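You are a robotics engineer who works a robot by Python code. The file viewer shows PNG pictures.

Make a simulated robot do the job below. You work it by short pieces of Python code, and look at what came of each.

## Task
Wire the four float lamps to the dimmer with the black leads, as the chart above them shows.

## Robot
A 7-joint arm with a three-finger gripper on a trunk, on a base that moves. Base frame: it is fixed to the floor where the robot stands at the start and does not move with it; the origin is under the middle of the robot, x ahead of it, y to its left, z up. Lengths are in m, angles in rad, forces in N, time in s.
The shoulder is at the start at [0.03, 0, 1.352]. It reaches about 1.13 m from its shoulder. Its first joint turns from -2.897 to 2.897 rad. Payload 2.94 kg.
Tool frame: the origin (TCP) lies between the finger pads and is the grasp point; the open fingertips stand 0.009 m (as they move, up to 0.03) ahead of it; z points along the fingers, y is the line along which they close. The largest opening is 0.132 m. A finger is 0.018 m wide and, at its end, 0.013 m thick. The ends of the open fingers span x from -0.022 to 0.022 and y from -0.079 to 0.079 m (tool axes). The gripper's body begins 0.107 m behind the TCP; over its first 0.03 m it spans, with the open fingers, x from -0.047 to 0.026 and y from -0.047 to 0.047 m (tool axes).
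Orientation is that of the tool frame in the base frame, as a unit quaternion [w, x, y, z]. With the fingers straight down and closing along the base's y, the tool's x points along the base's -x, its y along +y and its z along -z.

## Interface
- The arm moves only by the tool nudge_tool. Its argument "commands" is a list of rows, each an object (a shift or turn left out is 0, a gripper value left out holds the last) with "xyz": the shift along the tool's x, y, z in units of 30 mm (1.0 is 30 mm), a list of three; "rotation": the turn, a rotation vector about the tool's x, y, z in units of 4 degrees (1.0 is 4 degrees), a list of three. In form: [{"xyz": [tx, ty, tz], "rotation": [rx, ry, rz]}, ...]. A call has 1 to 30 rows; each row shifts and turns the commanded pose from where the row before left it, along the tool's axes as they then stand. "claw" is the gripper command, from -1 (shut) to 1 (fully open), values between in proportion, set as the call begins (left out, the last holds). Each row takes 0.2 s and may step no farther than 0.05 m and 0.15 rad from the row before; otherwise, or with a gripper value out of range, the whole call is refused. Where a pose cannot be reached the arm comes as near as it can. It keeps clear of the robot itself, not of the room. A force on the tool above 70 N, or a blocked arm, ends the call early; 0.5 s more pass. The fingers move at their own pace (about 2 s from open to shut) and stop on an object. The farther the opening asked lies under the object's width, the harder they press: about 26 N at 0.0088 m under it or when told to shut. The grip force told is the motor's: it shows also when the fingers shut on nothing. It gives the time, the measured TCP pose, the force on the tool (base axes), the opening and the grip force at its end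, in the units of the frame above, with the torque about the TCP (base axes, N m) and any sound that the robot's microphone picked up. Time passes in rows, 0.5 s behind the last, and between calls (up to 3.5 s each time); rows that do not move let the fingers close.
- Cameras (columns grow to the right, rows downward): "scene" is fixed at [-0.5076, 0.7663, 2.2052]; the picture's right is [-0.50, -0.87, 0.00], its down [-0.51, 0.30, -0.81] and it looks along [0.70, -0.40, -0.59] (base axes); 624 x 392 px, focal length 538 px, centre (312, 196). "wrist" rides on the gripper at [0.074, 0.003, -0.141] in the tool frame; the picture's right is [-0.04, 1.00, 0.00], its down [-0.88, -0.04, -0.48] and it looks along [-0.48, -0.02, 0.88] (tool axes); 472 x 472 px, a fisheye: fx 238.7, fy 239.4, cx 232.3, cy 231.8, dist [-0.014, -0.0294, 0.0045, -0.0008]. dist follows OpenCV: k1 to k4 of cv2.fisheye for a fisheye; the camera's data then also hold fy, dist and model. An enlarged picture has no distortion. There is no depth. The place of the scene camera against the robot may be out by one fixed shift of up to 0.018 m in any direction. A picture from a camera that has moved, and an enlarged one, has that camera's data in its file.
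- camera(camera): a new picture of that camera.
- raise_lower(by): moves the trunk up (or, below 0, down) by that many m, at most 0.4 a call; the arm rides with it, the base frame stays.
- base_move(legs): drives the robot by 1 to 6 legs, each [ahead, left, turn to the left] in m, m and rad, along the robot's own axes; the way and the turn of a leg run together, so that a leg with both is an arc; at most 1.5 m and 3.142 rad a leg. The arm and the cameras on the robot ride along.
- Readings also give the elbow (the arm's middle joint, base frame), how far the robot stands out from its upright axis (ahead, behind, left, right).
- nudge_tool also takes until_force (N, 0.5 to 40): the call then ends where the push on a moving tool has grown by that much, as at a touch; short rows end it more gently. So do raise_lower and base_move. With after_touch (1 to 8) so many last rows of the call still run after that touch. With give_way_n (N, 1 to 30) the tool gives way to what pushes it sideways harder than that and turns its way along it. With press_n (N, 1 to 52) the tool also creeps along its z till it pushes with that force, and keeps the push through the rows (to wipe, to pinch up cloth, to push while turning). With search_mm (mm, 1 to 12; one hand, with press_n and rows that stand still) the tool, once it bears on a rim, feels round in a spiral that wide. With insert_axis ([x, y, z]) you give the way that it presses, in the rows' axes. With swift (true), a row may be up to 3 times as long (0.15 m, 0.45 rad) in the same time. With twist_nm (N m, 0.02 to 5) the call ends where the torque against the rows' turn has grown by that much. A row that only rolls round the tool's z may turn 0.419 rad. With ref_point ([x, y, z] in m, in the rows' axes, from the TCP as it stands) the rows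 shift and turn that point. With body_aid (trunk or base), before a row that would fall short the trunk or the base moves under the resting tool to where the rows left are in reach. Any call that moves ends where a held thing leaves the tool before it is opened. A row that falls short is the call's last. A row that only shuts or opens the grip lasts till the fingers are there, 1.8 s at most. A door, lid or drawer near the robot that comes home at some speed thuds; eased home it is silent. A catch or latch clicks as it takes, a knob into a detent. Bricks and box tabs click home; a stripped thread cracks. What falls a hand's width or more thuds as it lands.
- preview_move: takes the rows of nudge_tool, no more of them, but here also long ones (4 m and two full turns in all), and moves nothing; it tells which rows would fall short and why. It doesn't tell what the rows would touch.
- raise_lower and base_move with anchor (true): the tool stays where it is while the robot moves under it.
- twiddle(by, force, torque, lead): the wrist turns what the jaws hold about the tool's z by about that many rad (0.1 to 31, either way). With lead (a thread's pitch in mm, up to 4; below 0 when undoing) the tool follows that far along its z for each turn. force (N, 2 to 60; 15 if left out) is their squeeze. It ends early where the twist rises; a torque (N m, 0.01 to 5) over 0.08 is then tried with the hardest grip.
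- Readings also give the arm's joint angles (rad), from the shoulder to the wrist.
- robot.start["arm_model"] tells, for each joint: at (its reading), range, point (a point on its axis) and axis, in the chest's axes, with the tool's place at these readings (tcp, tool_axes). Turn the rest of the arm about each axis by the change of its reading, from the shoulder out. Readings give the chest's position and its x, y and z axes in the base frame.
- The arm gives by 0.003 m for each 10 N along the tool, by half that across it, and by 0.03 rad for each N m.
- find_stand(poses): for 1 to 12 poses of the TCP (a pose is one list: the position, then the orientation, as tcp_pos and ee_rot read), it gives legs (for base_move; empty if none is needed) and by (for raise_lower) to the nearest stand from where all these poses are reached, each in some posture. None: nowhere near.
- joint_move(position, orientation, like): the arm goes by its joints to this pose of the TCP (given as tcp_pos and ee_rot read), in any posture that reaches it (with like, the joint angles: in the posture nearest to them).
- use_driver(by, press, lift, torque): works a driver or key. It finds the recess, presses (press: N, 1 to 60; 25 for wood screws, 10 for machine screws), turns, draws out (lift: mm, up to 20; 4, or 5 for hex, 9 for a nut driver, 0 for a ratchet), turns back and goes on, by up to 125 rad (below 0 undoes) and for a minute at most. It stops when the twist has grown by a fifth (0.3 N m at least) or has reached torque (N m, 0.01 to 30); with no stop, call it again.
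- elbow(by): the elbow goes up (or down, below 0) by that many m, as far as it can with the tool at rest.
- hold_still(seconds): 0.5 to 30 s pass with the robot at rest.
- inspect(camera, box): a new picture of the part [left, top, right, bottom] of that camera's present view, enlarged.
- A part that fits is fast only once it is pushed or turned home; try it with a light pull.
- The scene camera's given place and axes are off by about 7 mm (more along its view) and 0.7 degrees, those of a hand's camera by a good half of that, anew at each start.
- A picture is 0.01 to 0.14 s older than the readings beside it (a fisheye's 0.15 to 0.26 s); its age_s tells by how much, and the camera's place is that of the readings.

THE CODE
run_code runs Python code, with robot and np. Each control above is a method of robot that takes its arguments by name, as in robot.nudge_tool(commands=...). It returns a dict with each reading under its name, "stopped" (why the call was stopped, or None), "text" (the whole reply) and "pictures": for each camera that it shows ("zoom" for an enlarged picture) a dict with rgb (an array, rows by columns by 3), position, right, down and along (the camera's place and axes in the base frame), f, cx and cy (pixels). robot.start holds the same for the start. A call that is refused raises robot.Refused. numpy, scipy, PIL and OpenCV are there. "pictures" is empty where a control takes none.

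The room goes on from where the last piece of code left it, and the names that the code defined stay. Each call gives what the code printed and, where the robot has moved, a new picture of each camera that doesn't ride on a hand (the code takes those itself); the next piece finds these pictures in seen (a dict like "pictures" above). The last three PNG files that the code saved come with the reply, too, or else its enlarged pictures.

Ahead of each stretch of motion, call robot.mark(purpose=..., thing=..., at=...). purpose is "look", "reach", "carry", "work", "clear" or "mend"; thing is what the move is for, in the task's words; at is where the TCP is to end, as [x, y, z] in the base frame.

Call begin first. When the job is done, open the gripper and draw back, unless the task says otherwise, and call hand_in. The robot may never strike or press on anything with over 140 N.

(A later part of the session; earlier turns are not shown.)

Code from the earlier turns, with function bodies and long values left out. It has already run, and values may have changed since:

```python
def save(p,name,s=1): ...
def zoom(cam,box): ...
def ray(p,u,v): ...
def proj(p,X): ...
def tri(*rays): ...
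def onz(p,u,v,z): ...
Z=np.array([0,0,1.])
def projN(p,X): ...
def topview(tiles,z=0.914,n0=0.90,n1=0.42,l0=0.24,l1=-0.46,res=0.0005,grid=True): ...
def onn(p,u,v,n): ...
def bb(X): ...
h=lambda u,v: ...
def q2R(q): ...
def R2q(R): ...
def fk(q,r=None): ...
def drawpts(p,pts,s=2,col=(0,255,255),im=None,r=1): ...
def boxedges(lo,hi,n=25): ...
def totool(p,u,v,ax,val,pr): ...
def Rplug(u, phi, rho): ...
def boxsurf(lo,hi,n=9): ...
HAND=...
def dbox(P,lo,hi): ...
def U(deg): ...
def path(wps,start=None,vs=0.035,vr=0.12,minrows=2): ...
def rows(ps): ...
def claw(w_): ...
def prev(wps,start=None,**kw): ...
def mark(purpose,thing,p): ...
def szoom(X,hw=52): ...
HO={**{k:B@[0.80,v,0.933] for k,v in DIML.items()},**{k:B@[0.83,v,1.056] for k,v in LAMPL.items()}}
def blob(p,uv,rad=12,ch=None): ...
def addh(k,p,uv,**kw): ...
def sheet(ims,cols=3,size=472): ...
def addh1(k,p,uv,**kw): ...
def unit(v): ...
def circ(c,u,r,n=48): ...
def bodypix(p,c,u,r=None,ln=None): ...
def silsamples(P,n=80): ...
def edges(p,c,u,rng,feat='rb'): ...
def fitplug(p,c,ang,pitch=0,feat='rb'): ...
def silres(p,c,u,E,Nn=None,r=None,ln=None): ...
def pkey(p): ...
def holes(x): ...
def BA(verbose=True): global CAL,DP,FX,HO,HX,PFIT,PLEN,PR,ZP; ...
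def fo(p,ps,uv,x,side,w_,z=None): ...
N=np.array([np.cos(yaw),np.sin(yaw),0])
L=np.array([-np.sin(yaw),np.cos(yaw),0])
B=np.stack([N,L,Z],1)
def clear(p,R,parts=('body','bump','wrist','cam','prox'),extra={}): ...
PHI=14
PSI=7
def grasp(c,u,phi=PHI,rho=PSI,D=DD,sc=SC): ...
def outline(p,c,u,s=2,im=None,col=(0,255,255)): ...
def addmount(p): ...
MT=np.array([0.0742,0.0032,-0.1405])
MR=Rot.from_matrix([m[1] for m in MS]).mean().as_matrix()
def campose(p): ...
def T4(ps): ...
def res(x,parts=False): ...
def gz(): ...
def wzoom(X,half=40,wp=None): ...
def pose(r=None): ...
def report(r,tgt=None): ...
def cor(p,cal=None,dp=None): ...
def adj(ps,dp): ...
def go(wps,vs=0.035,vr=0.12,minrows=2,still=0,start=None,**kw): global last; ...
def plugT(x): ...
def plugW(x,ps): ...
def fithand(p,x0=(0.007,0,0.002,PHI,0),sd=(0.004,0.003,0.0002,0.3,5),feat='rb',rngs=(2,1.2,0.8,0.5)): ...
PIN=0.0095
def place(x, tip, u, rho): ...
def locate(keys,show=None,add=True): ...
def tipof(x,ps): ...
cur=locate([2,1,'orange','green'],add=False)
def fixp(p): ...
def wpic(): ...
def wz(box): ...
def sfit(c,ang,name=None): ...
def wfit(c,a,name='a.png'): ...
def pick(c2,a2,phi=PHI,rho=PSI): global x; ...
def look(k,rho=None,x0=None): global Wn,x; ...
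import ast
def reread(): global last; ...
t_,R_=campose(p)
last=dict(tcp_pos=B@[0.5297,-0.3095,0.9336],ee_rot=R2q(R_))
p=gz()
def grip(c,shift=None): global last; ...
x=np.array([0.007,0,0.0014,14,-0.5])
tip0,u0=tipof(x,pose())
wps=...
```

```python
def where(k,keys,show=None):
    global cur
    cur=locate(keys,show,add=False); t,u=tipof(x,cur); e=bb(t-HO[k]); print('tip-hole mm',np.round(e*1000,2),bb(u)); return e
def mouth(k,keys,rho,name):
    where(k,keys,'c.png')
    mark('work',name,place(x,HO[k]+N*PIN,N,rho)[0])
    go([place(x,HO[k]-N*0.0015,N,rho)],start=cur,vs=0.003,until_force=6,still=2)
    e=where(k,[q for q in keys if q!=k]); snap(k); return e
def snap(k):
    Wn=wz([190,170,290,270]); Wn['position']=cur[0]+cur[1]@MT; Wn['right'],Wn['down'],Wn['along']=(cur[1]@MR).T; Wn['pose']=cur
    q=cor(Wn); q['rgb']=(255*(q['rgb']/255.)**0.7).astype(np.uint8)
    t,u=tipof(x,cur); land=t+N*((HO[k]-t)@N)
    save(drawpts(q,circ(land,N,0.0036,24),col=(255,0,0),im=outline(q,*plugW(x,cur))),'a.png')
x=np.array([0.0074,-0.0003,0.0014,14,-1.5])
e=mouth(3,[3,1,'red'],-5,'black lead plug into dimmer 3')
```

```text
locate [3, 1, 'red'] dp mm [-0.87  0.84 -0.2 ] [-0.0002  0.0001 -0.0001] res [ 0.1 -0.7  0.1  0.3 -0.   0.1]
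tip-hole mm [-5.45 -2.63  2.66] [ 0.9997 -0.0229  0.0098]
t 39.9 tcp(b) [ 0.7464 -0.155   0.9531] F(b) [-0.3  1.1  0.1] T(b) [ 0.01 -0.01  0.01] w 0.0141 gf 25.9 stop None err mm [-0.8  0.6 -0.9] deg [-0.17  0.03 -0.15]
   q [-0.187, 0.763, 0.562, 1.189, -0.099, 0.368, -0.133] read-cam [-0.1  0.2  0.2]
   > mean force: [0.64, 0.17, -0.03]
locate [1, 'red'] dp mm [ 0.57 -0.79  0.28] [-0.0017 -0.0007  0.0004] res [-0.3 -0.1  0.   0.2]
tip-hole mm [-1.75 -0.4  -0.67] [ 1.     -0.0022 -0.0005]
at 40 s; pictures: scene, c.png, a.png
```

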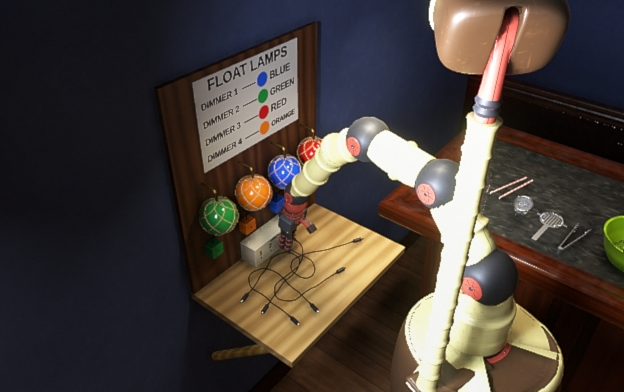

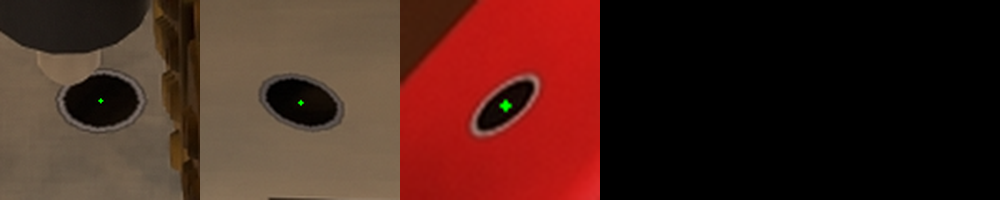

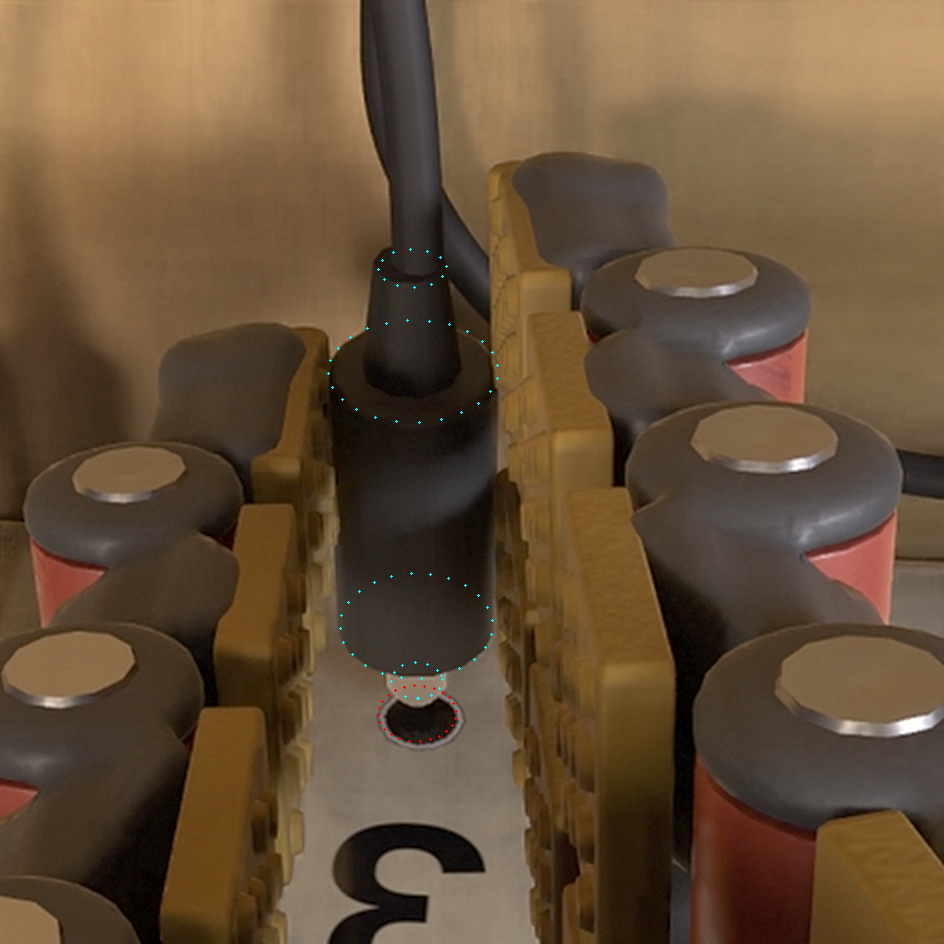

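```python
def meanF(): return bb(last.get('mean force',last['ft_force']))
def press(k,keys,rho,name,dz=0.0003,dl=0.0,depth=0.0145):
    H=HO[k]+Z*dz+L*dl
    go([place(x,H+N*0.0005,N,rho),place(x,H+N*depth,N,rho)],start=cur,vs=0.002,until_force=18,still=2)
    sn='snap' in last['text']; F=meanF(); where(k,keys); print('snap',sn,F)
    if sn: tug(k,keys,name)
    snap(k)
def tug(k,keys,name):
    F=meanF(); p_,R_=cur; mark('work','light pull on '+name,p_-N*0.001)
    go([(p_-N*(max(-F[0],0)+3.2)*0.00045,R_)],start=cur,vs=0.002,until_force=float(max(-F[0],0)+5),still=2); where(k,keys); print('pull',meanF())
press(3,[1,'red'],-5,'the plug in dimmer 3')
def top(name='b.png'):
    T=[zoom('scene',[x0,y0,x0+130,y0+82]) for x0 in (185,285) for y0 in (170,235,300)]
    save(topview([cor(t) for t in T],z=0.904),name)
top()
```

```text
t 42.7 tcp(b) [ 0.7588 -0.1549  0.954 ] F(b) [-12.6  -1.8   4.2] T(b) [-0.06  0.16 -0.12] w 0.0141 gf 26.0 stop None err mm [-4.4  0.7 -0.4] deg [-0.06  0.91 -0.1 ]
   q [-0.19, 0.808, 0.531, 1.136, -0.089, 0.424, -0.141] read-cam [0.1 0.2 0. ]
   > mean force: [-10.13, -6.51, 4.33]
   > heard: snap
locate [1, 'red'] dp mm [ 0.3  -0.68  0.38] [-0.0009 -0.0005 -0.0001] res [-0.2 -0.  -0.   0.1]
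tip-hole mm [ 9.97 -0.13 -0.33] [ 0.9999 -0.0019 -0.0157]
snap True [-11.8042  -2.3787   4.33  ]
t 44.5 tcp(b) [ 0.7585 -0.155   0.9532] F(b) [ 3.5  1.6 -1. ] T(b) [ 0.02 -0.06  0.06] w 0.0141 gf 25.3 stop None err mm [ 6.1  0.6 -1.1] deg [ 0.31 -0.67  0.38]
   q [-0.185, 0.789, 0.543, 1.159, -0.073, 0.394, -0.164] read-cam [0.  0.  0.4]
   > mean force: [1.74, 2.26, -0.73]
locate [1, 'red'] dp mm [ 0.09 -1.06  0.92] [-0.002  -0.0013 -0.0002] res [-0.2 -0.1 -0.   0.2]
tip-hole mm [ 9.82 -0.22 -0.07] [ 1.      0.0046 -0.0035]
pull [ 2.4429  1.4721 -0.73  ]
at 45 s; pictures: scene, a.png, b.png
```

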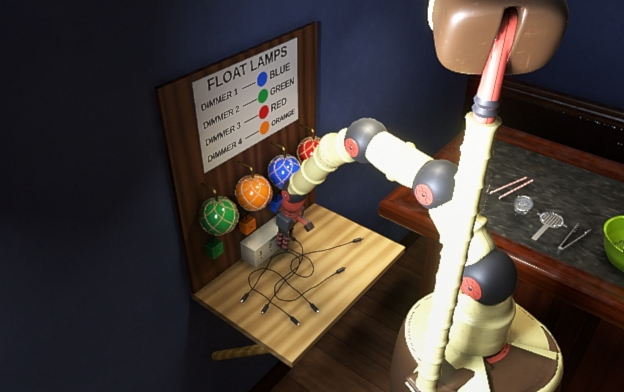

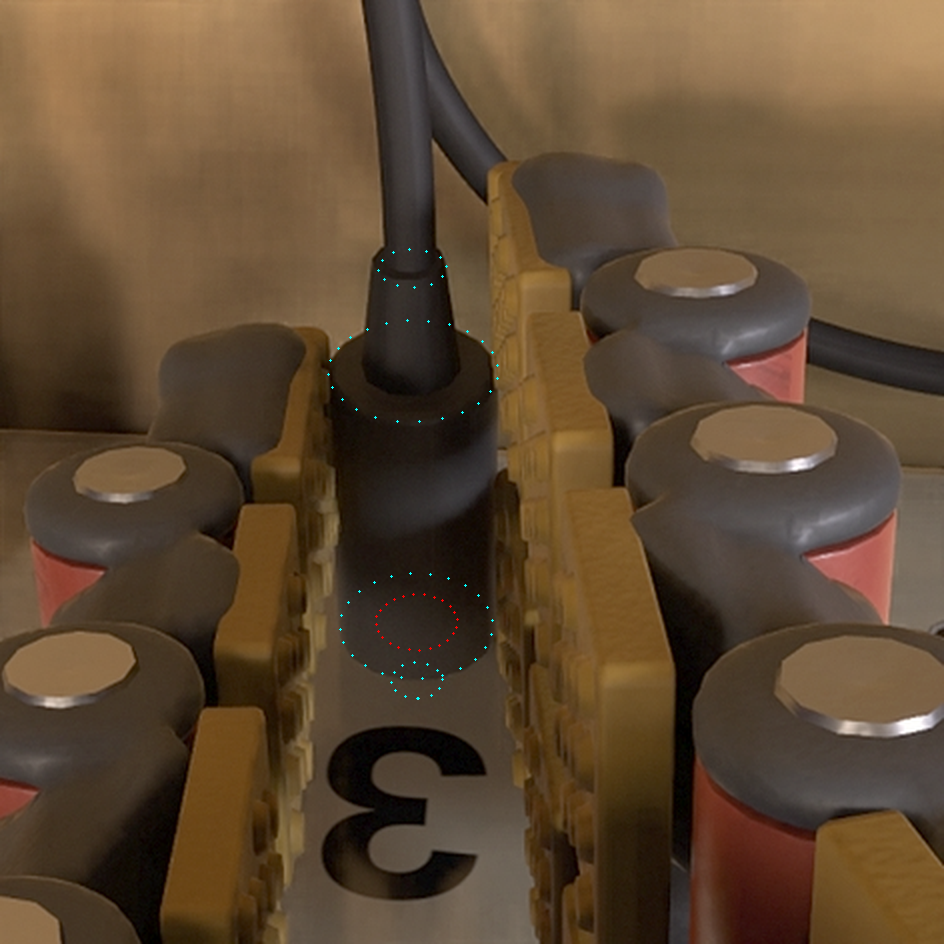

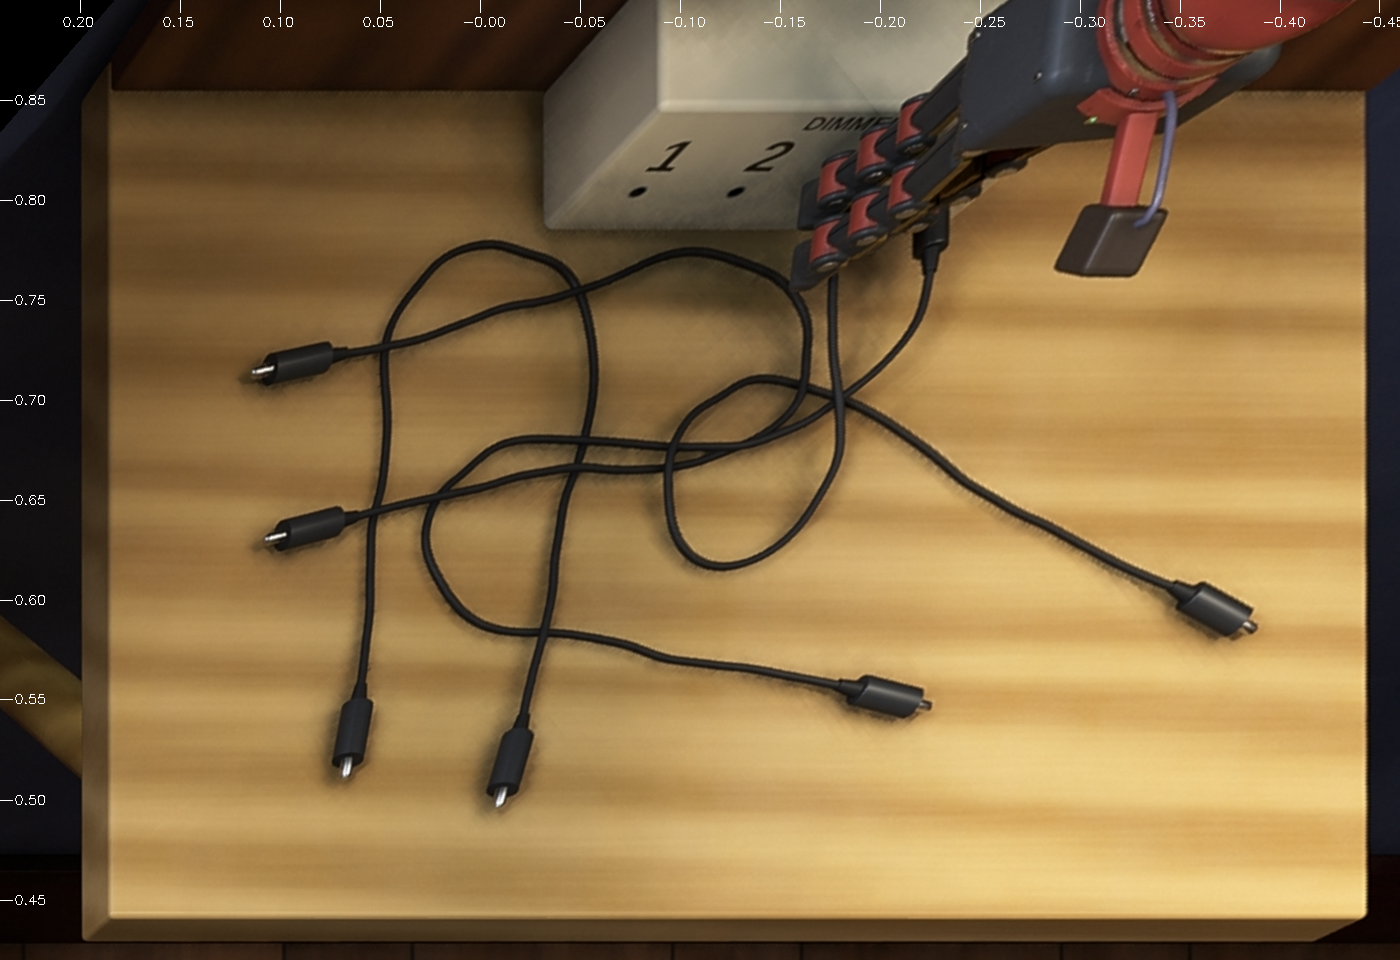

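```python
c,a=sfit([0.635,0.087],103,'b.png')
cB1,aB1=sfit([0.719,0.093],100)
for da in (0,-8):
    print([(r,)+clear(*grasp(cB1,U(aB1+da),rho=r)) for r in (-5,-2,0,3,7)])
G=grasp(c,U(a)); p_,R_=pose()
wps=[(p_-R_[:,2]*0.02-N*0.012,R_),(B@[0.67,-0.06,1.0],Rplug(U(35),14,0)),(G[0]+Z*0.04,G[1]),(G[0]+Z*0.009,G[1])]
prev(wps,vs=0.025); print(clear(*G))
```

```text
scene fit [0.6349 0.0867 0.9054] 104.7 55
scene fit [0.7173 0.0927 0.9054] 102.3 46
[(-5, 0.008, 'wrist/sorange'), (-2, -0.002, 'wrist/sorange'), (0, -0.008, 'wrist/sorange'), (3, -0.016, 'wrist/sgreen'), (7, -0.028, 'wrist/sgreen')]
[(-5, 0.019, 'wrist/sorange'), (-2, 0.006, 'wrist/sorange'), (0, -0.001, 'wrist/sorange'), (3, -0.012, 'wrist/sorange'), (7, -0.022, 'wrist/sorange')]
21 rows; clearance (0.017, 'bump/sblue')
every row is in reach
(0.027, 'wrist/sorange')
at 45 s; pictures: scene, b.png
```

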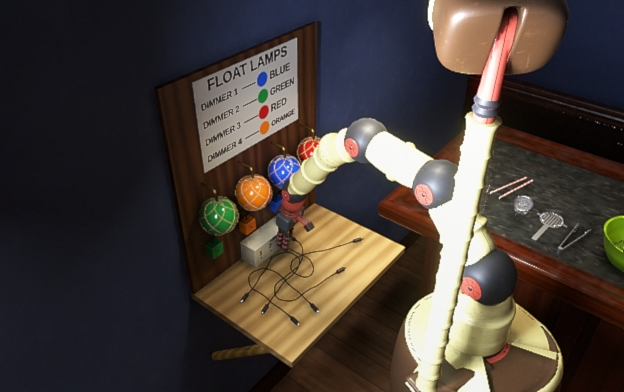

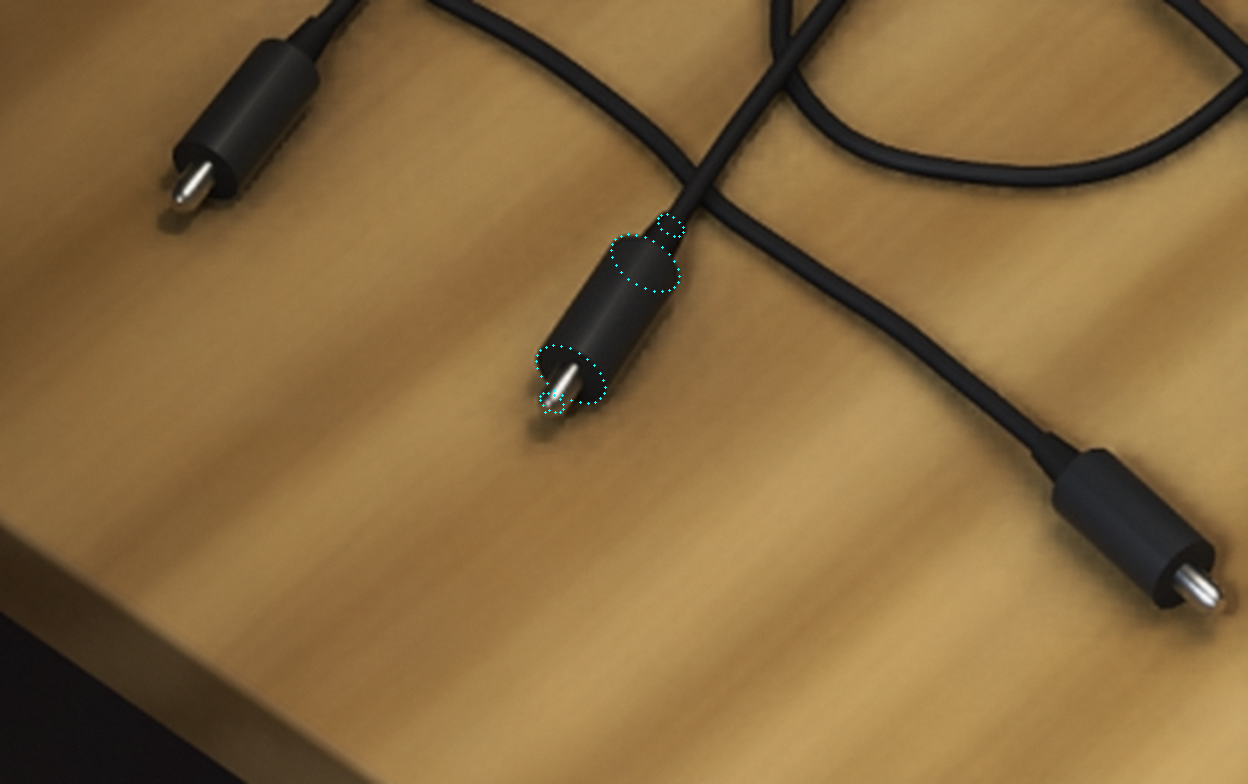

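```python
mark('clear','black lead plug in dimmer 3',wps[0][0])
grip(claw(0.026))
mark('reach','black lead plug for dimmer 2',G[0])
wps[-1]=(G[0]+Z*0.011,G[1])
go(wps,vs=0.025)
c2,a2=wfit(c,a)
S=szoom(pose()[0]-pose()[1][:,2]*0.15,80); p_,R_=pose(); save(drawpts(cor(S),[p_+R_@v for v in np.vstack([HAND['wrist'],boxedges([-0.047,-0.035,-0.178],[-0.026,0.035,-0.107],10)])]),'b.png')
```

```text
t 45.6 tcp(b) [ 0.7582 -0.1571  0.9532] F(b) [-0.6 -0.5 -0.4] T(b) [ 0.    0.01 -0.02] w 0.0258 gf 0.0 stop None
   q [-0.183, 0.789, 0.543, 1.159, -0.075, 0.394, -0.164] read-cam [ 0.2 -0.1  0.1]
   > mean force: [1.13, 1.54, -0.43]
t 50.3 tcp(b) [0.6406 0.0736 0.9443] F(b) [-0.3 -0.6 -0.8] T(b) [ 0.05 -0.02  0.01] w 0.0258 gf 0.0 stop None err mm [-1.2  0.1  1.1] deg [ 0.2   0.1  -0.05]
   q [-0.414, 0.728, 0.674, 1.108, 0.298, 0.82, -1.995] read-cam [-0.1  0.3  0.2]
wrist fit [0.6348 0.0863 0.9054] 104.3 diff mm [-0.1 -0.4  0. ] 17
at 50 s; pictures: scene, a.png, b.png
```

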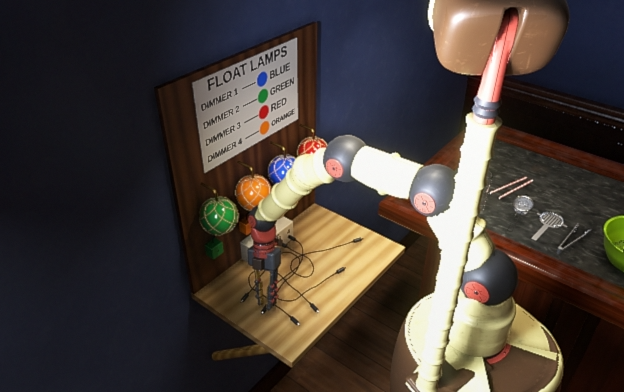

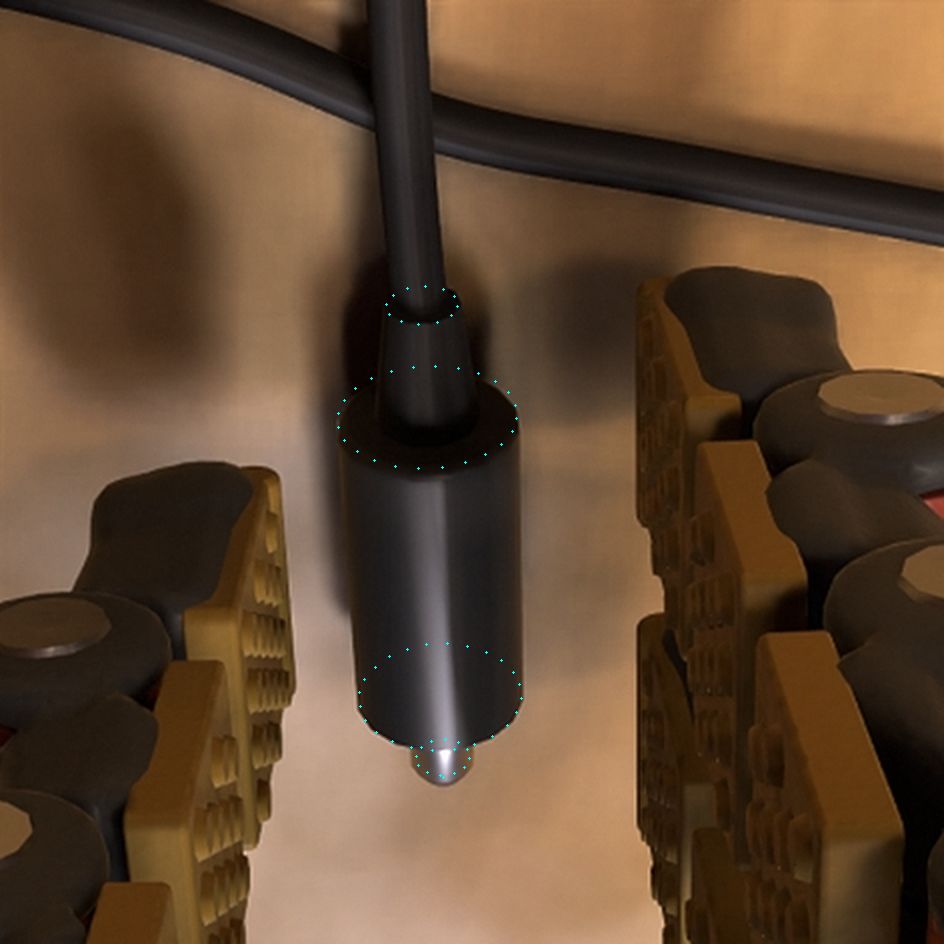

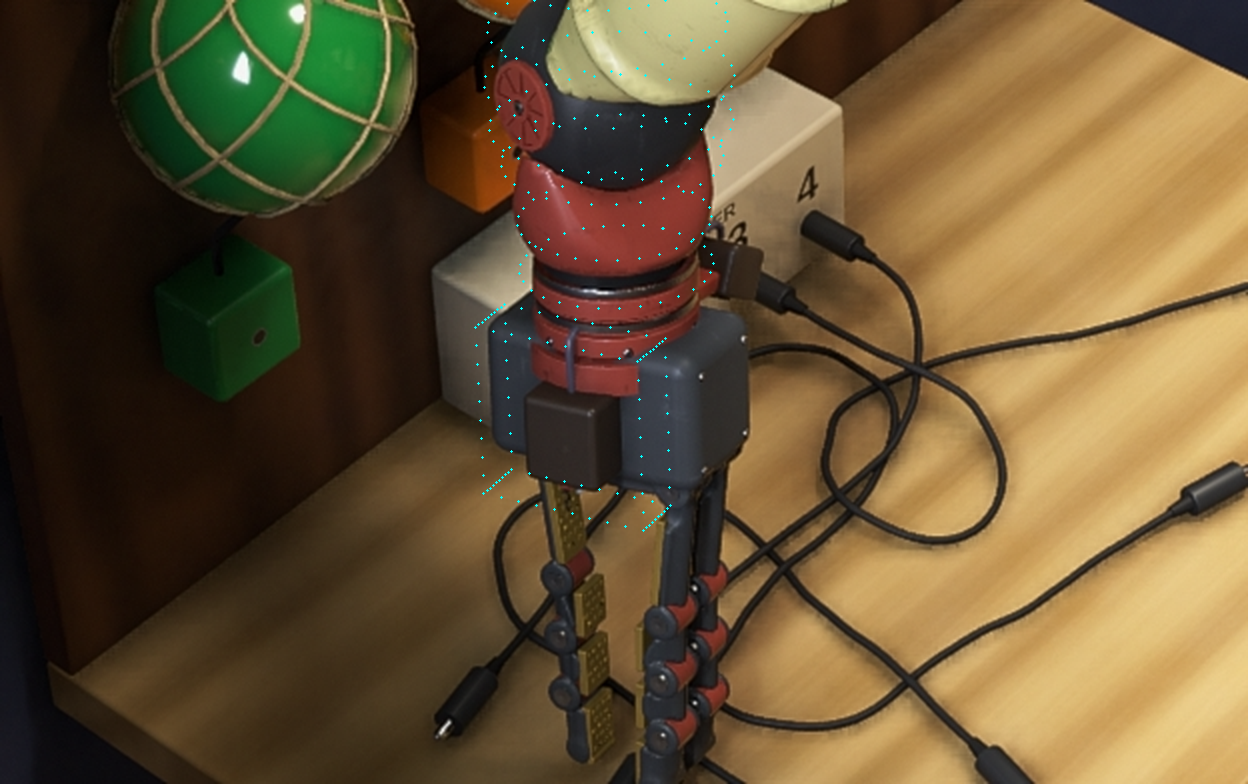

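```python
HAND['bump']=boxsurf([-0.047,-0.017,-0.16],[-0.026,0.017,-0.114])
HAND['wrist']=np.array([[r_*np.cos(a),r_*np.sin(a),z_] for z_,r_ in [(-0.19,0.034),(-0.21,0.036),(-0.235,0.039),(-0.25,0.042),(-0.268,0.043),(-0.29,0.042),(-0.31,0.032)] for a in np.linspace(0,6.28,30)])
p=cor(gz()); G=grasp(c2,U(a2),sc=0.0068)
for uv in [(500,140),(650,168),(800,193),(930,212)]:
    X=onz(p,*h(*uv),0.9005); print(bb(X),G[1].T@(X-G[0]))
```

```text
[0.6367 0.052  0.9005] [0.0269 0.006  0.027 ]
[0.6252 0.0526 0.9005] [0.024  0.0169 0.0291]
[0.6134 0.0529 0.9005] [0.0212 0.0282 0.0312]
[0.6028 0.053  0.9005] [0.0188 0.0384 0.0331]
at 50 s; pictures: 203_zoom.png
```

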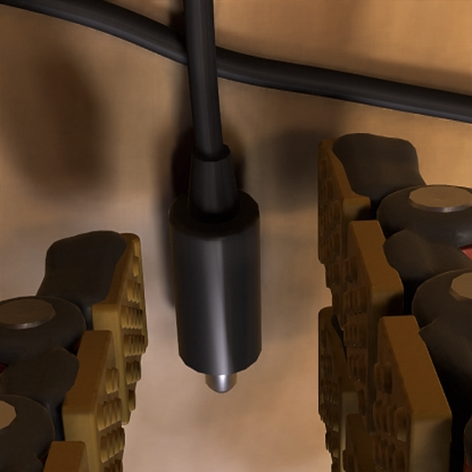

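```python
def pick(c2,a2,phi=PHI,rho=PSI,sc=0.0068,dy=0):
    global x
    G=grasp(c2,U(a2),phi=phi,rho=rho,sc=sc); G=(G[0]+U(a2+90)*dy,G[1])
    go([(G[0]+Z*0.004,G[1]),(G[0]-Z*0.001,G[1])],vs=0.0025,until_force=3.5,still=2)
    print('height over G mm',(pose()[0][2]-G[0][2])*1000)
    p=gz(); x=fithand(p,x0=(sc,-dy,0.002,phi,0),feat='v',rngs=(3,2,1.2,0.8,0.5)); save(outline(cor(p),*plugW(x,p['pose'])),'b.png')
    if abs(x[0]-sc)>0.003 or abs(x[1]+dy)>0.003: print('OFF'); return
    sh=U(a2)*(x[0]-0.0066)+U(a2+90)*x[1]
    grip(-1,sh if np.linalg.norm(sh)>0.0008 else None)
    p=gz(); x=fithand(p,x0=(0.0065,0,0.0015,phi,0),feat='v'); save(outline(cor(p),*plugW(x,p['pose'])),'a.png')
pick(c2,a2-1,sc=0.004,dy=-0.0015)
```

```text
t 52.5 tcp(b) [0.6425 0.0784 0.9326] F(b) [ 0.2 -0.3  1.2] T(b) [-0.02 -0.01  0.03] w 0.0258 gf 0.1 stop stopped in row 9: the force on the tool changed by as much as was asked; the commanded pose now lies on the row's line, as far along as the tool got err mm [0.4 2.  1.4] deg [-0.36 -0.02  0.27]
   q [-0.424, 0.749, 0.674, 1.096, 0.298, 0.805, -1.969] read-cam [0.1 0.3 0.1]
   > stopped in row 9: the force on the tool changed by as much as was asked; the commanded pose now lies on the row's line, as far along as the tool got
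height over G mm 0.3825338248273358
in hand s,y,D mm [1.67 3.13 2.07] pitch,yaw [14.   0.2] inl 32 42
t 54.0 tcp(b) [0.6414 0.0724 0.9334] F(b) [ 0.3  0.1 -0.3] T(b) [ 0.03 -0.01 -0.01] w 0.0135 gf 25.9 stop None
   q [-0.414, 0.744, 0.677, 1.103, 0.295, 0.803, -1.977] read-cam [ 0.1 -0.   0.2]
   > mean force: [-0.13, -0.11, 0.0]
in hand s,y,D mm [ 9.09 -0.24  1.45] pitch,yaw [14.  -2.3] inl 31 49
at 54 s; pictures: scene, b.png, a.png
```

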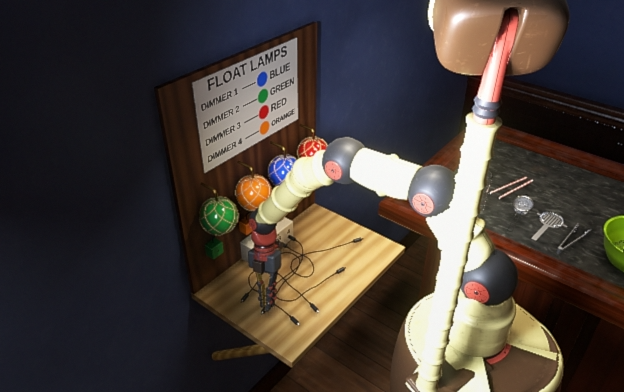

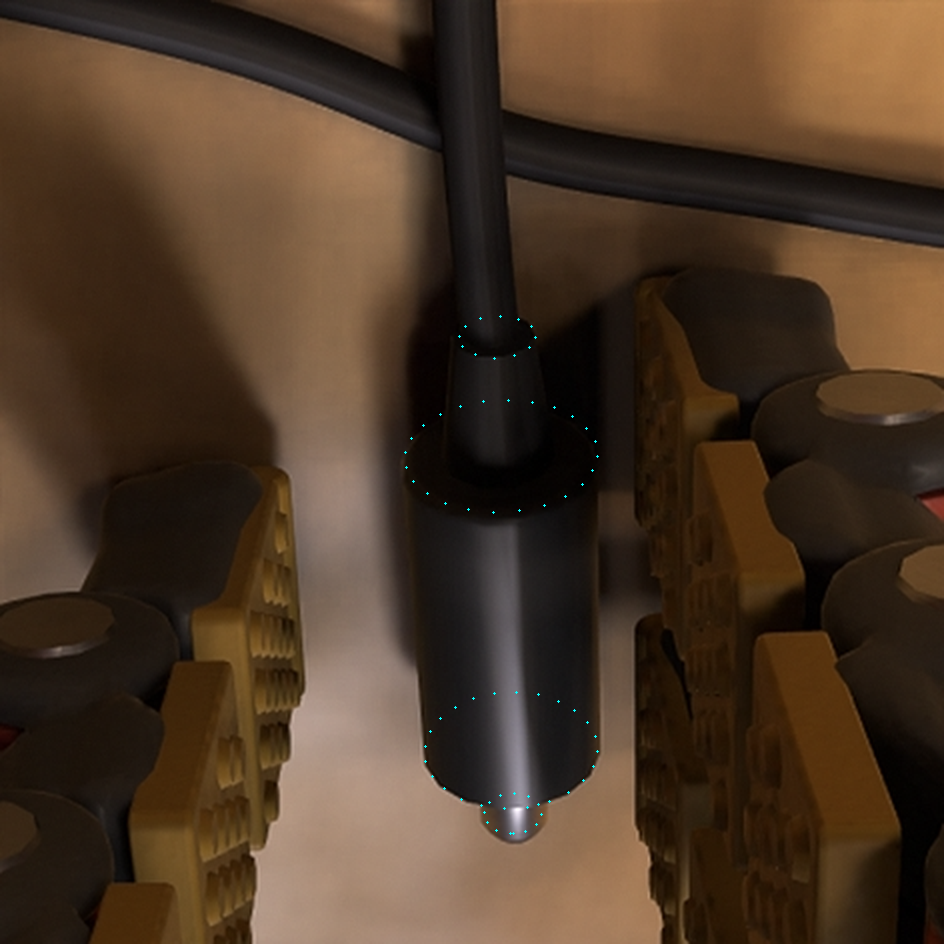

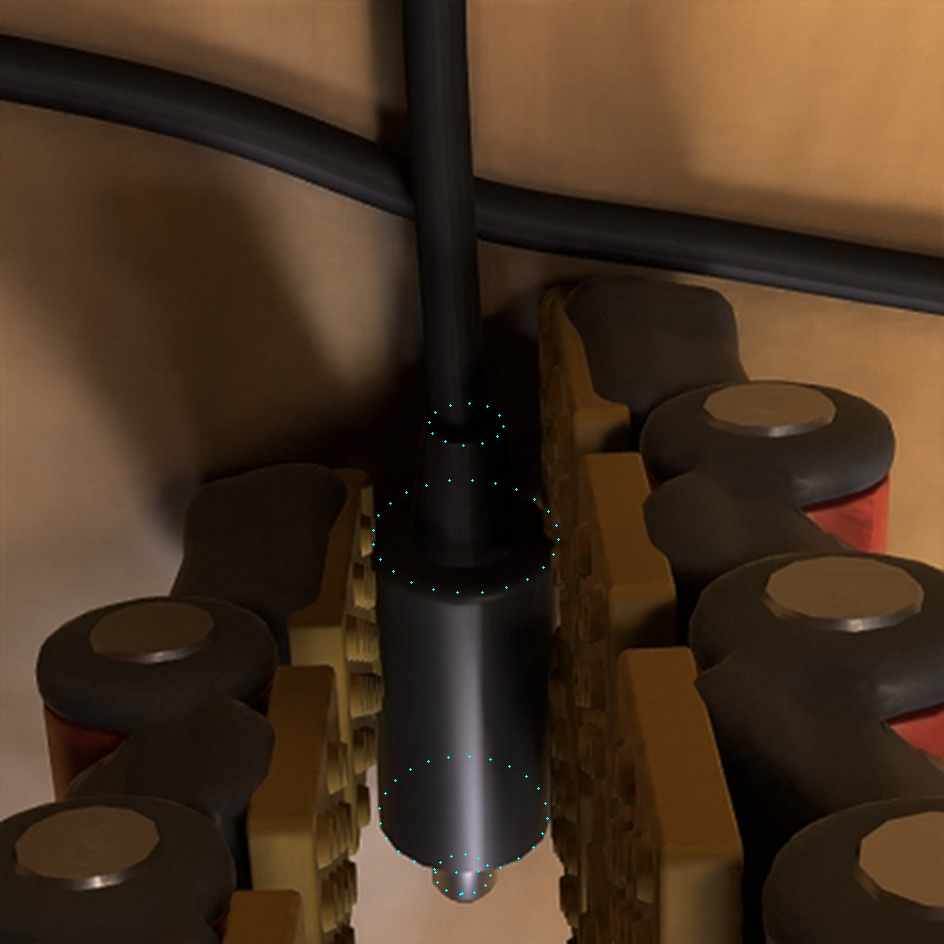

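```python
x=np.array([0.009,-0.0002,0.0014,14,-2.0]); tip0,u0=tipof(x,pose())
wps=[place(x,tip0+Z*0.018-L*0.003,U(100),7),place(x,B@[0.675,0.03,0.955],U(45),5),place(x,B@[0.725,-0.075,0.955],U(5),5),place(x,HO[2]-N*0.03+Z*0.005,N,5),place(x,HO[2]-N*0.010,N,5)]
prev(wps,vs=0.02)
mark('carry','black lead plug to dimmer 2',wps[-1][0])
go(wps,vs=0.02)
look(2)
```

```text
21 rows; clearance (0.031, 'wrist/sorange')
every row is in reach
t 58.7 tcp(b) [ 0.7363 -0.1124  0.9538] F(b) [ 0.8  1.  -0.6] T(b) [ 0.02 -0.01 -0.03] w 0.0135 gf 26.2 stop None err mm [-0.8  0.2 -0.3] deg [ 0.05 -0.15  0.01]
   q [-0.176, 0.744, 0.564, 1.229, 0.374, 0.398, -0.552] read-cam [-0.1 -0.   0.2]
in hand s,y,D mm [ 9.25 -0.21  1.29] pitch,yaw [14.2 -2.6] inl 37 64
at 59 s; pictures: scene, a.png, b.png, c.png
```

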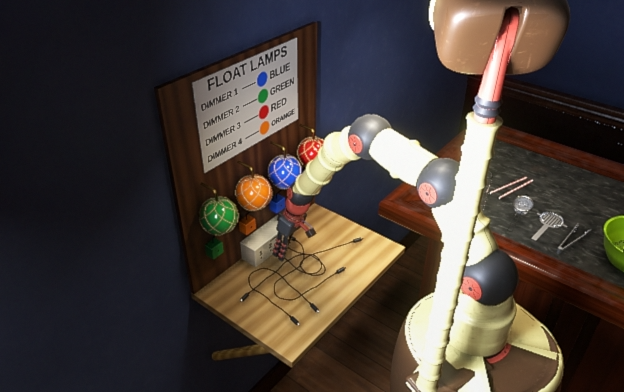

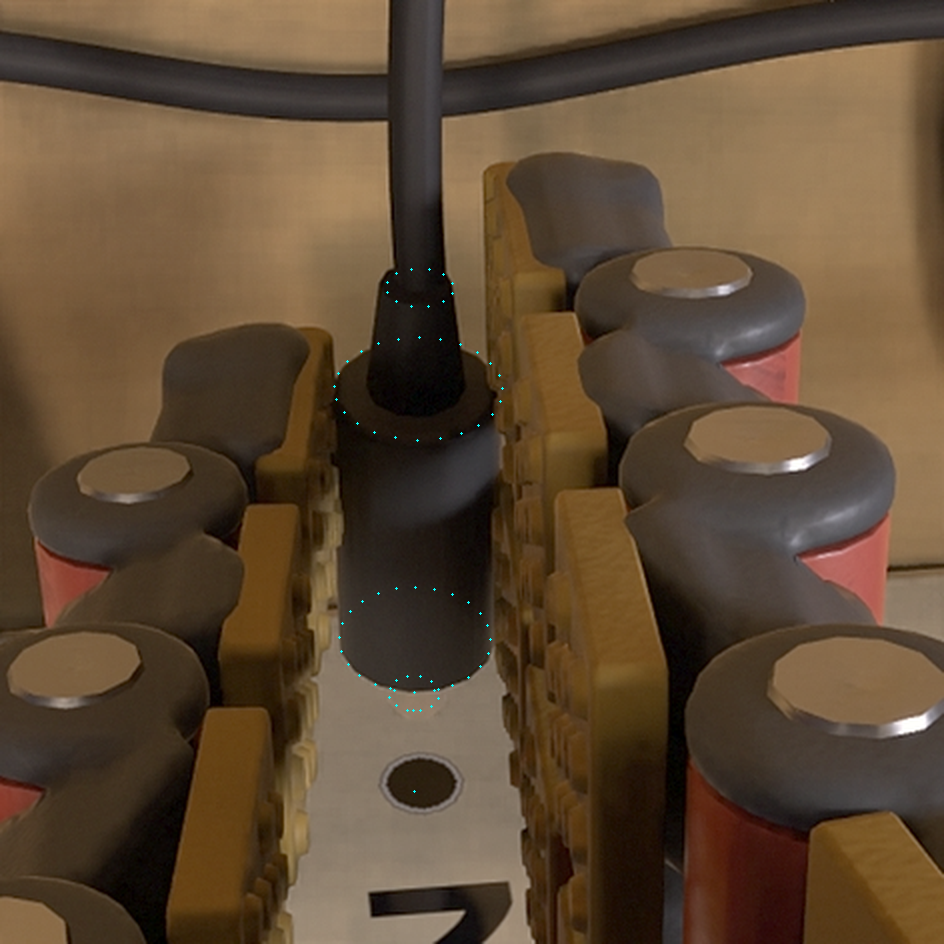

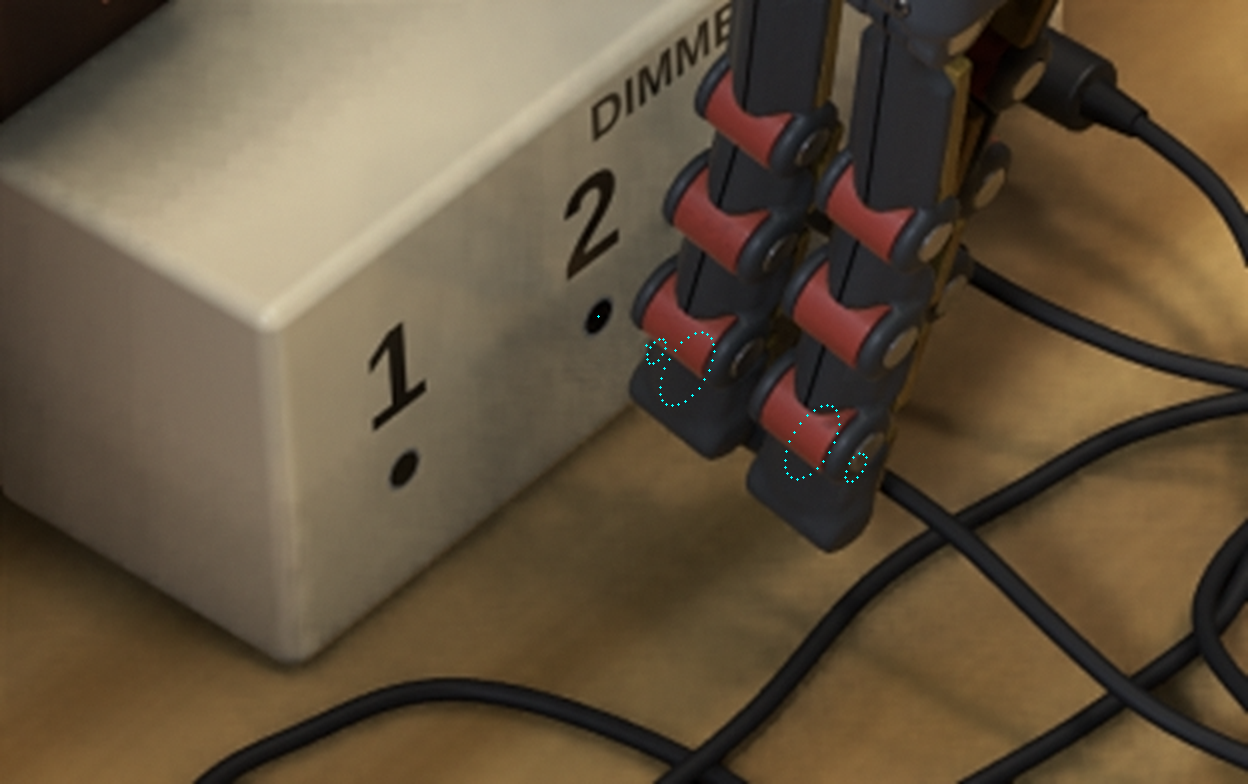

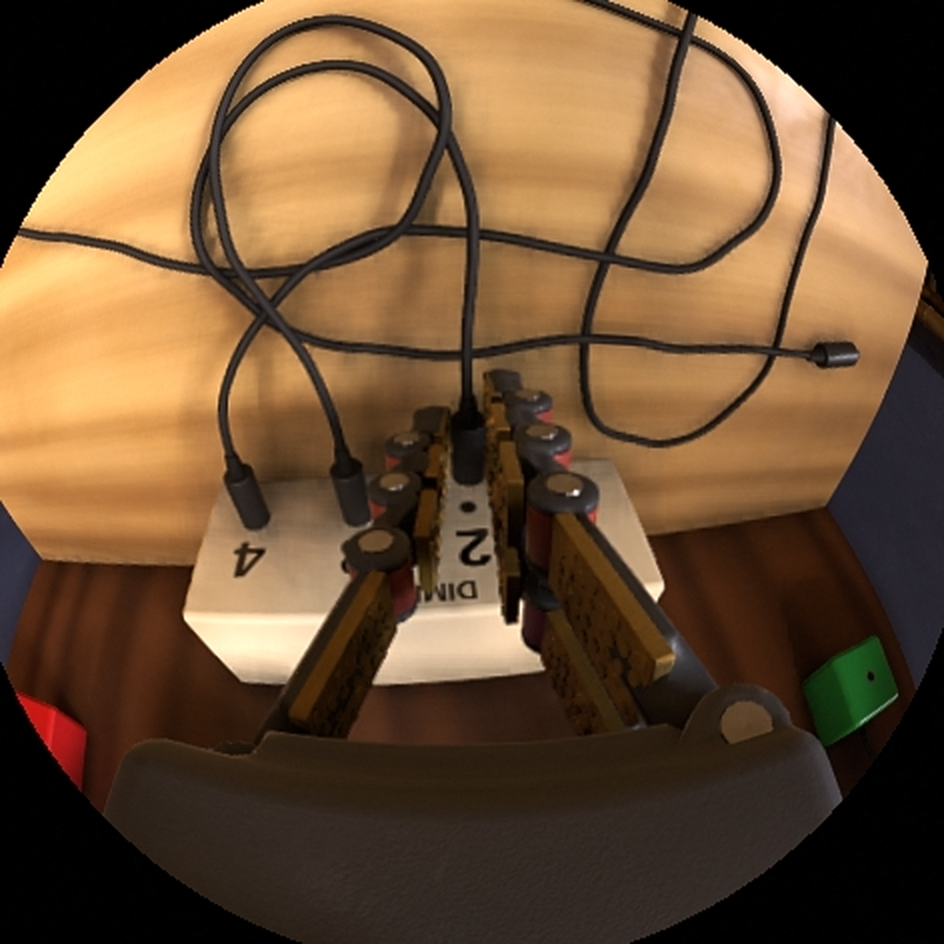

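```python
def mouth(k,keys,rho,name):
    where(k,keys,'c.png')
    mark('work',name,place(x,HO[k]+N*PIN,N,rho)[0])
    go([place(x,HO[k]-N*0.0037,N,rho)],start=cur,vs=0.003,until_force=6,still=2)
    e=where(k,keys,'c.png'); snap(k); return e
e=mouth(2,[2,'green'],5,'black lead plug into dimmer 2')
if np.hypot(e[1],e[2])<0.0015:
    import shutil; shutil.copy('a.png','b.png')
    press(2,['green'],5,'the plug in dimmer 2',depth=0.014)
```

```text
locate [2, 'green'] dp mm [-0.23 -0.19  0.74] [ 0.0003 -0.0007  0.0008] res [-0.2  0.1  0.1 -0. ]
tip-hole mm [-10.66  -0.15   0.35] [ 1.     -0.0088 -0.0003]
t 61.1 tcp(b) [ 0.7434 -0.1131  0.9523] F(b) [ 0.9  1.2 -0.7] T(b) [-0.03  0.02  0.  ] w 0.0135 gf 25.8 stop None err mm [ 0.3 -0.3 -1.8] deg [ 0.06  0.15 -0.02]
   q [-0.178, 0.766, 0.55, 1.206, 0.361, 0.414, -0.546] read-cam [ 0.  -0.1  0.2]
   > mean force: [-0.03, 0.24, -0.39]
locate [2, 'green'] dp mm [0.81 0.41 0.72] [-0.0001 -0.0004  0.0001] res [ 0.1  0.3 -0.  -0. ]
tip-hole mm [-2.61  0.08 -1.16] [ 1.     -0.0002 -0.0024]
t 63.9 tcp(b) [ 0.7555 -0.112   0.9528] F(b) [-8.6 -1.2 -0.3] T(b) [-0.02  0.24 -0.02] w 0.0127 gf 26.0 stop None err mm [-5.3  0.8 -1.6] deg [-0.04  0.42 -0.03]
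   q [-0.183, 0.801, 0.524, 1.173, 0.33, 0.44, -0.506] read-cam [ 0.2 -0.1  0.3]
   > mean force: [-8.59, -4.35, 0.6]
locate ['green'] dp mm [-0.1   0.1   0.22] [ 0.0003 -0.0001  0.0002] res [0. 0.]
tip-hole mm [ 8.45  0.86 -1.41] [ 1.     -0.0003 -0.0072]
snap False [-9.5839 -0.9269  0.6   ]
at 64 s; pictures: scene, c.png, b.png, a.png
```

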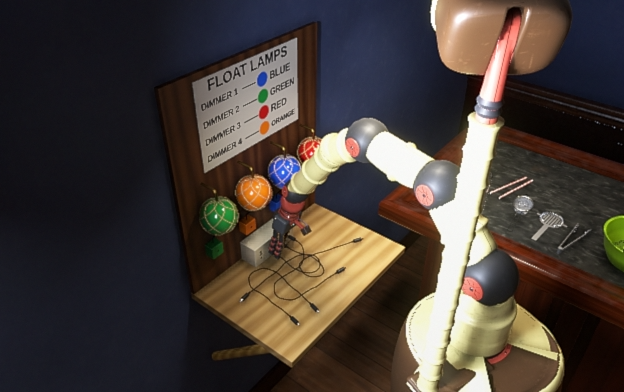

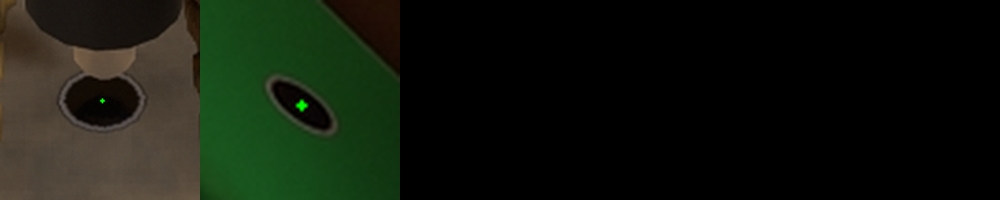

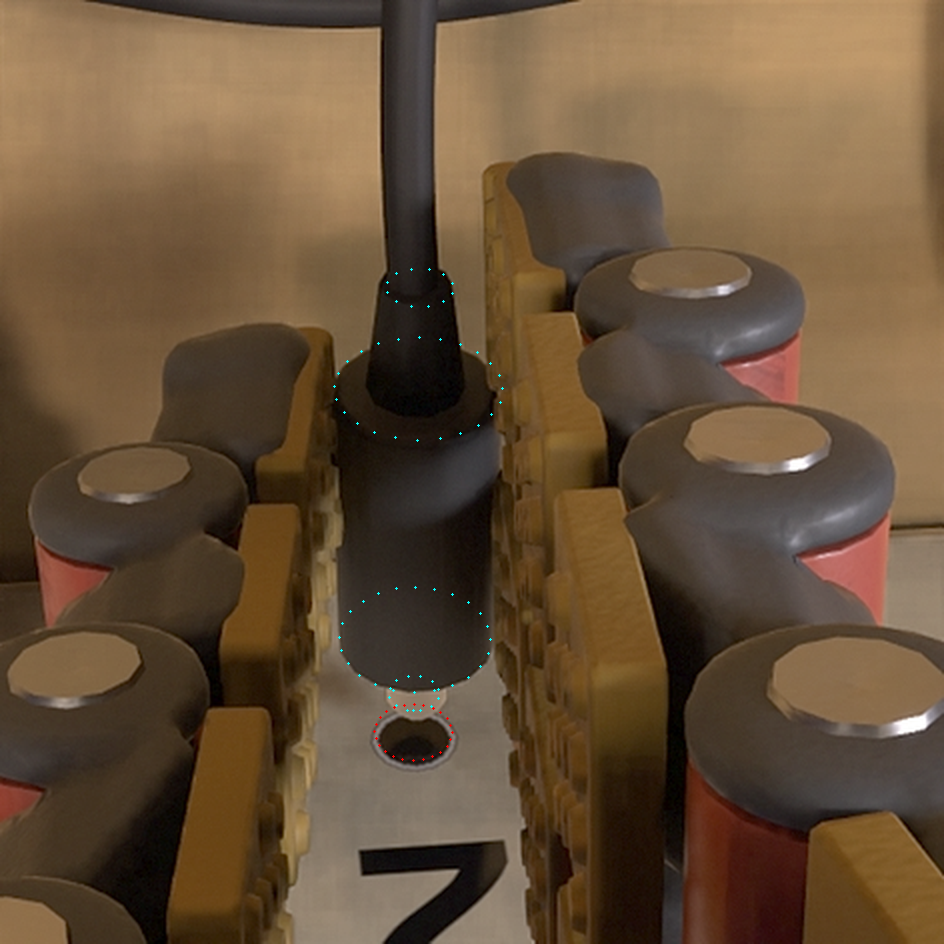

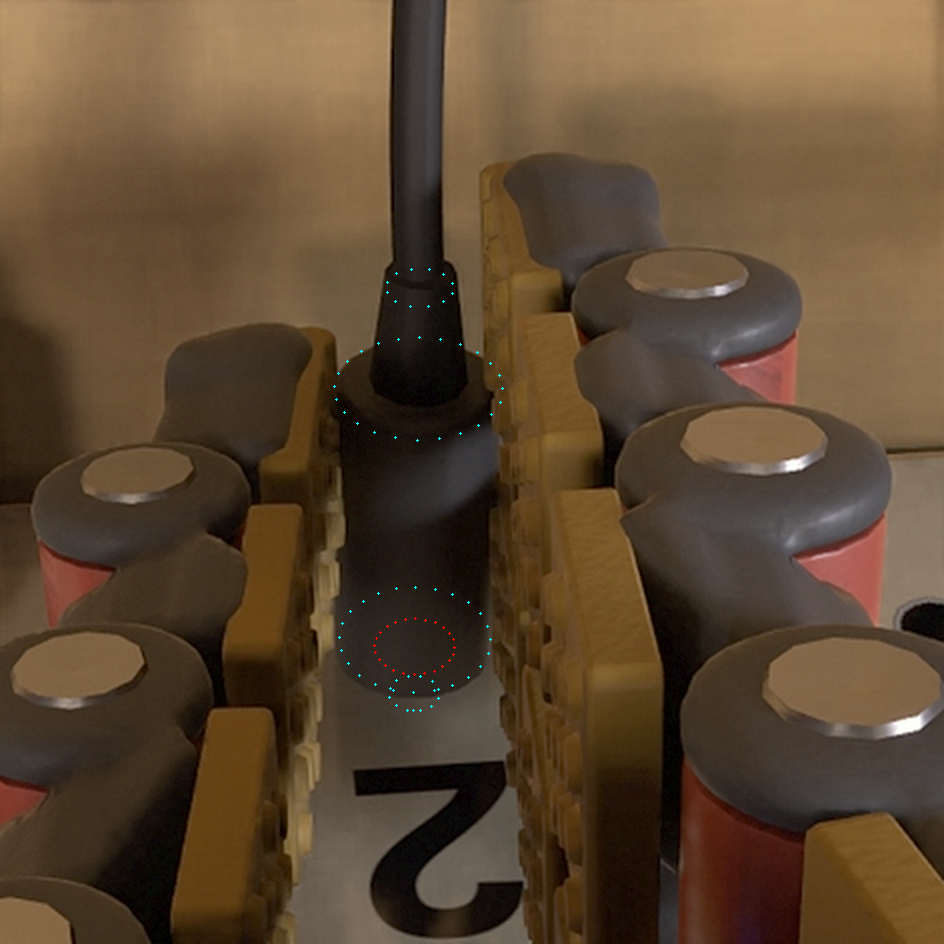

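```python
p_,R_=cur
go([(p_+Z*0.0007+N*0.0035,R_)],start=cur,vs=0.0015,until_force=10,still=2)
sn='snap' in last['text']; where(2,['green']); print(sn,meanF())
if sn: tug(2,['green'],'the plug in dimmer 2')
snap(2); top()
```

```text
t 66.0 tcp(b) [ 0.7564 -0.1129  0.9527] F(b) [-3.9 -0.3  2. ] T(b) [-0.02  0.11  0.03] w 0.0127 gf 26.2 stop stopped in row 7: the force on the tool changed by as much as was asked; the commanded pose now lies on the row's line, as far along as the tool got err mm [-2.5 -1.1 -1. ] deg [-0.05  0.97  0.14]
   q [-0.183, 0.813, 0.51, 1.162, 0.304, 0.466, -0.483] read-cam [ 0.  -0.2 -0. ]
   > mean force: [-15.29, -8.0, 4.53]
   > heard: snap
   > stopped in row 7: the force on the tool changed by as much as was asked; the commanded pose now lies on the row's line, as far along as the tool got
locate ['green'] dp mm [0.02 0.04 0.57] [ 0.0007  0.0001 -0.    ] res [0.  0.1]
tip-hole mm [ 9.   -0.06 -1.77] [ 0.9997  0.0021 -0.0239]
True [-17.1527  -1.8894   4.53  ]
t 68.0 tcp(b) [ 0.7464 -0.1119  0.954 ] F(b) [-1.2  0.6  3.1] T(b) [-0.04 -0.06  0.02] w 0.0127 gf 25.9 stop None err mm [-0.9  1.   0.7] deg [-0.03 -0.46 -0.04]
   q [-0.18, 0.785, 0.532, 1.19, 0.328, 0.442, -0.511] read-cam [-0.6  0.2 -0. ]
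   > mean force: [0.24, 1.08, 1.31]
   > heard: pop
locate ['green'] dp mm [ 1.55 -1.23  0.23] [ 0.0007  0.0011 -0.0026] res [-0.2  0.3]
tip-hole mm [ 0.73 -0.42 -0.54] [ 0.9999 -0.0011 -0.0167]
pull [0.6165 0.9187 1.31  ]
at 68 s; pictures: scene, a.png, b.png
```

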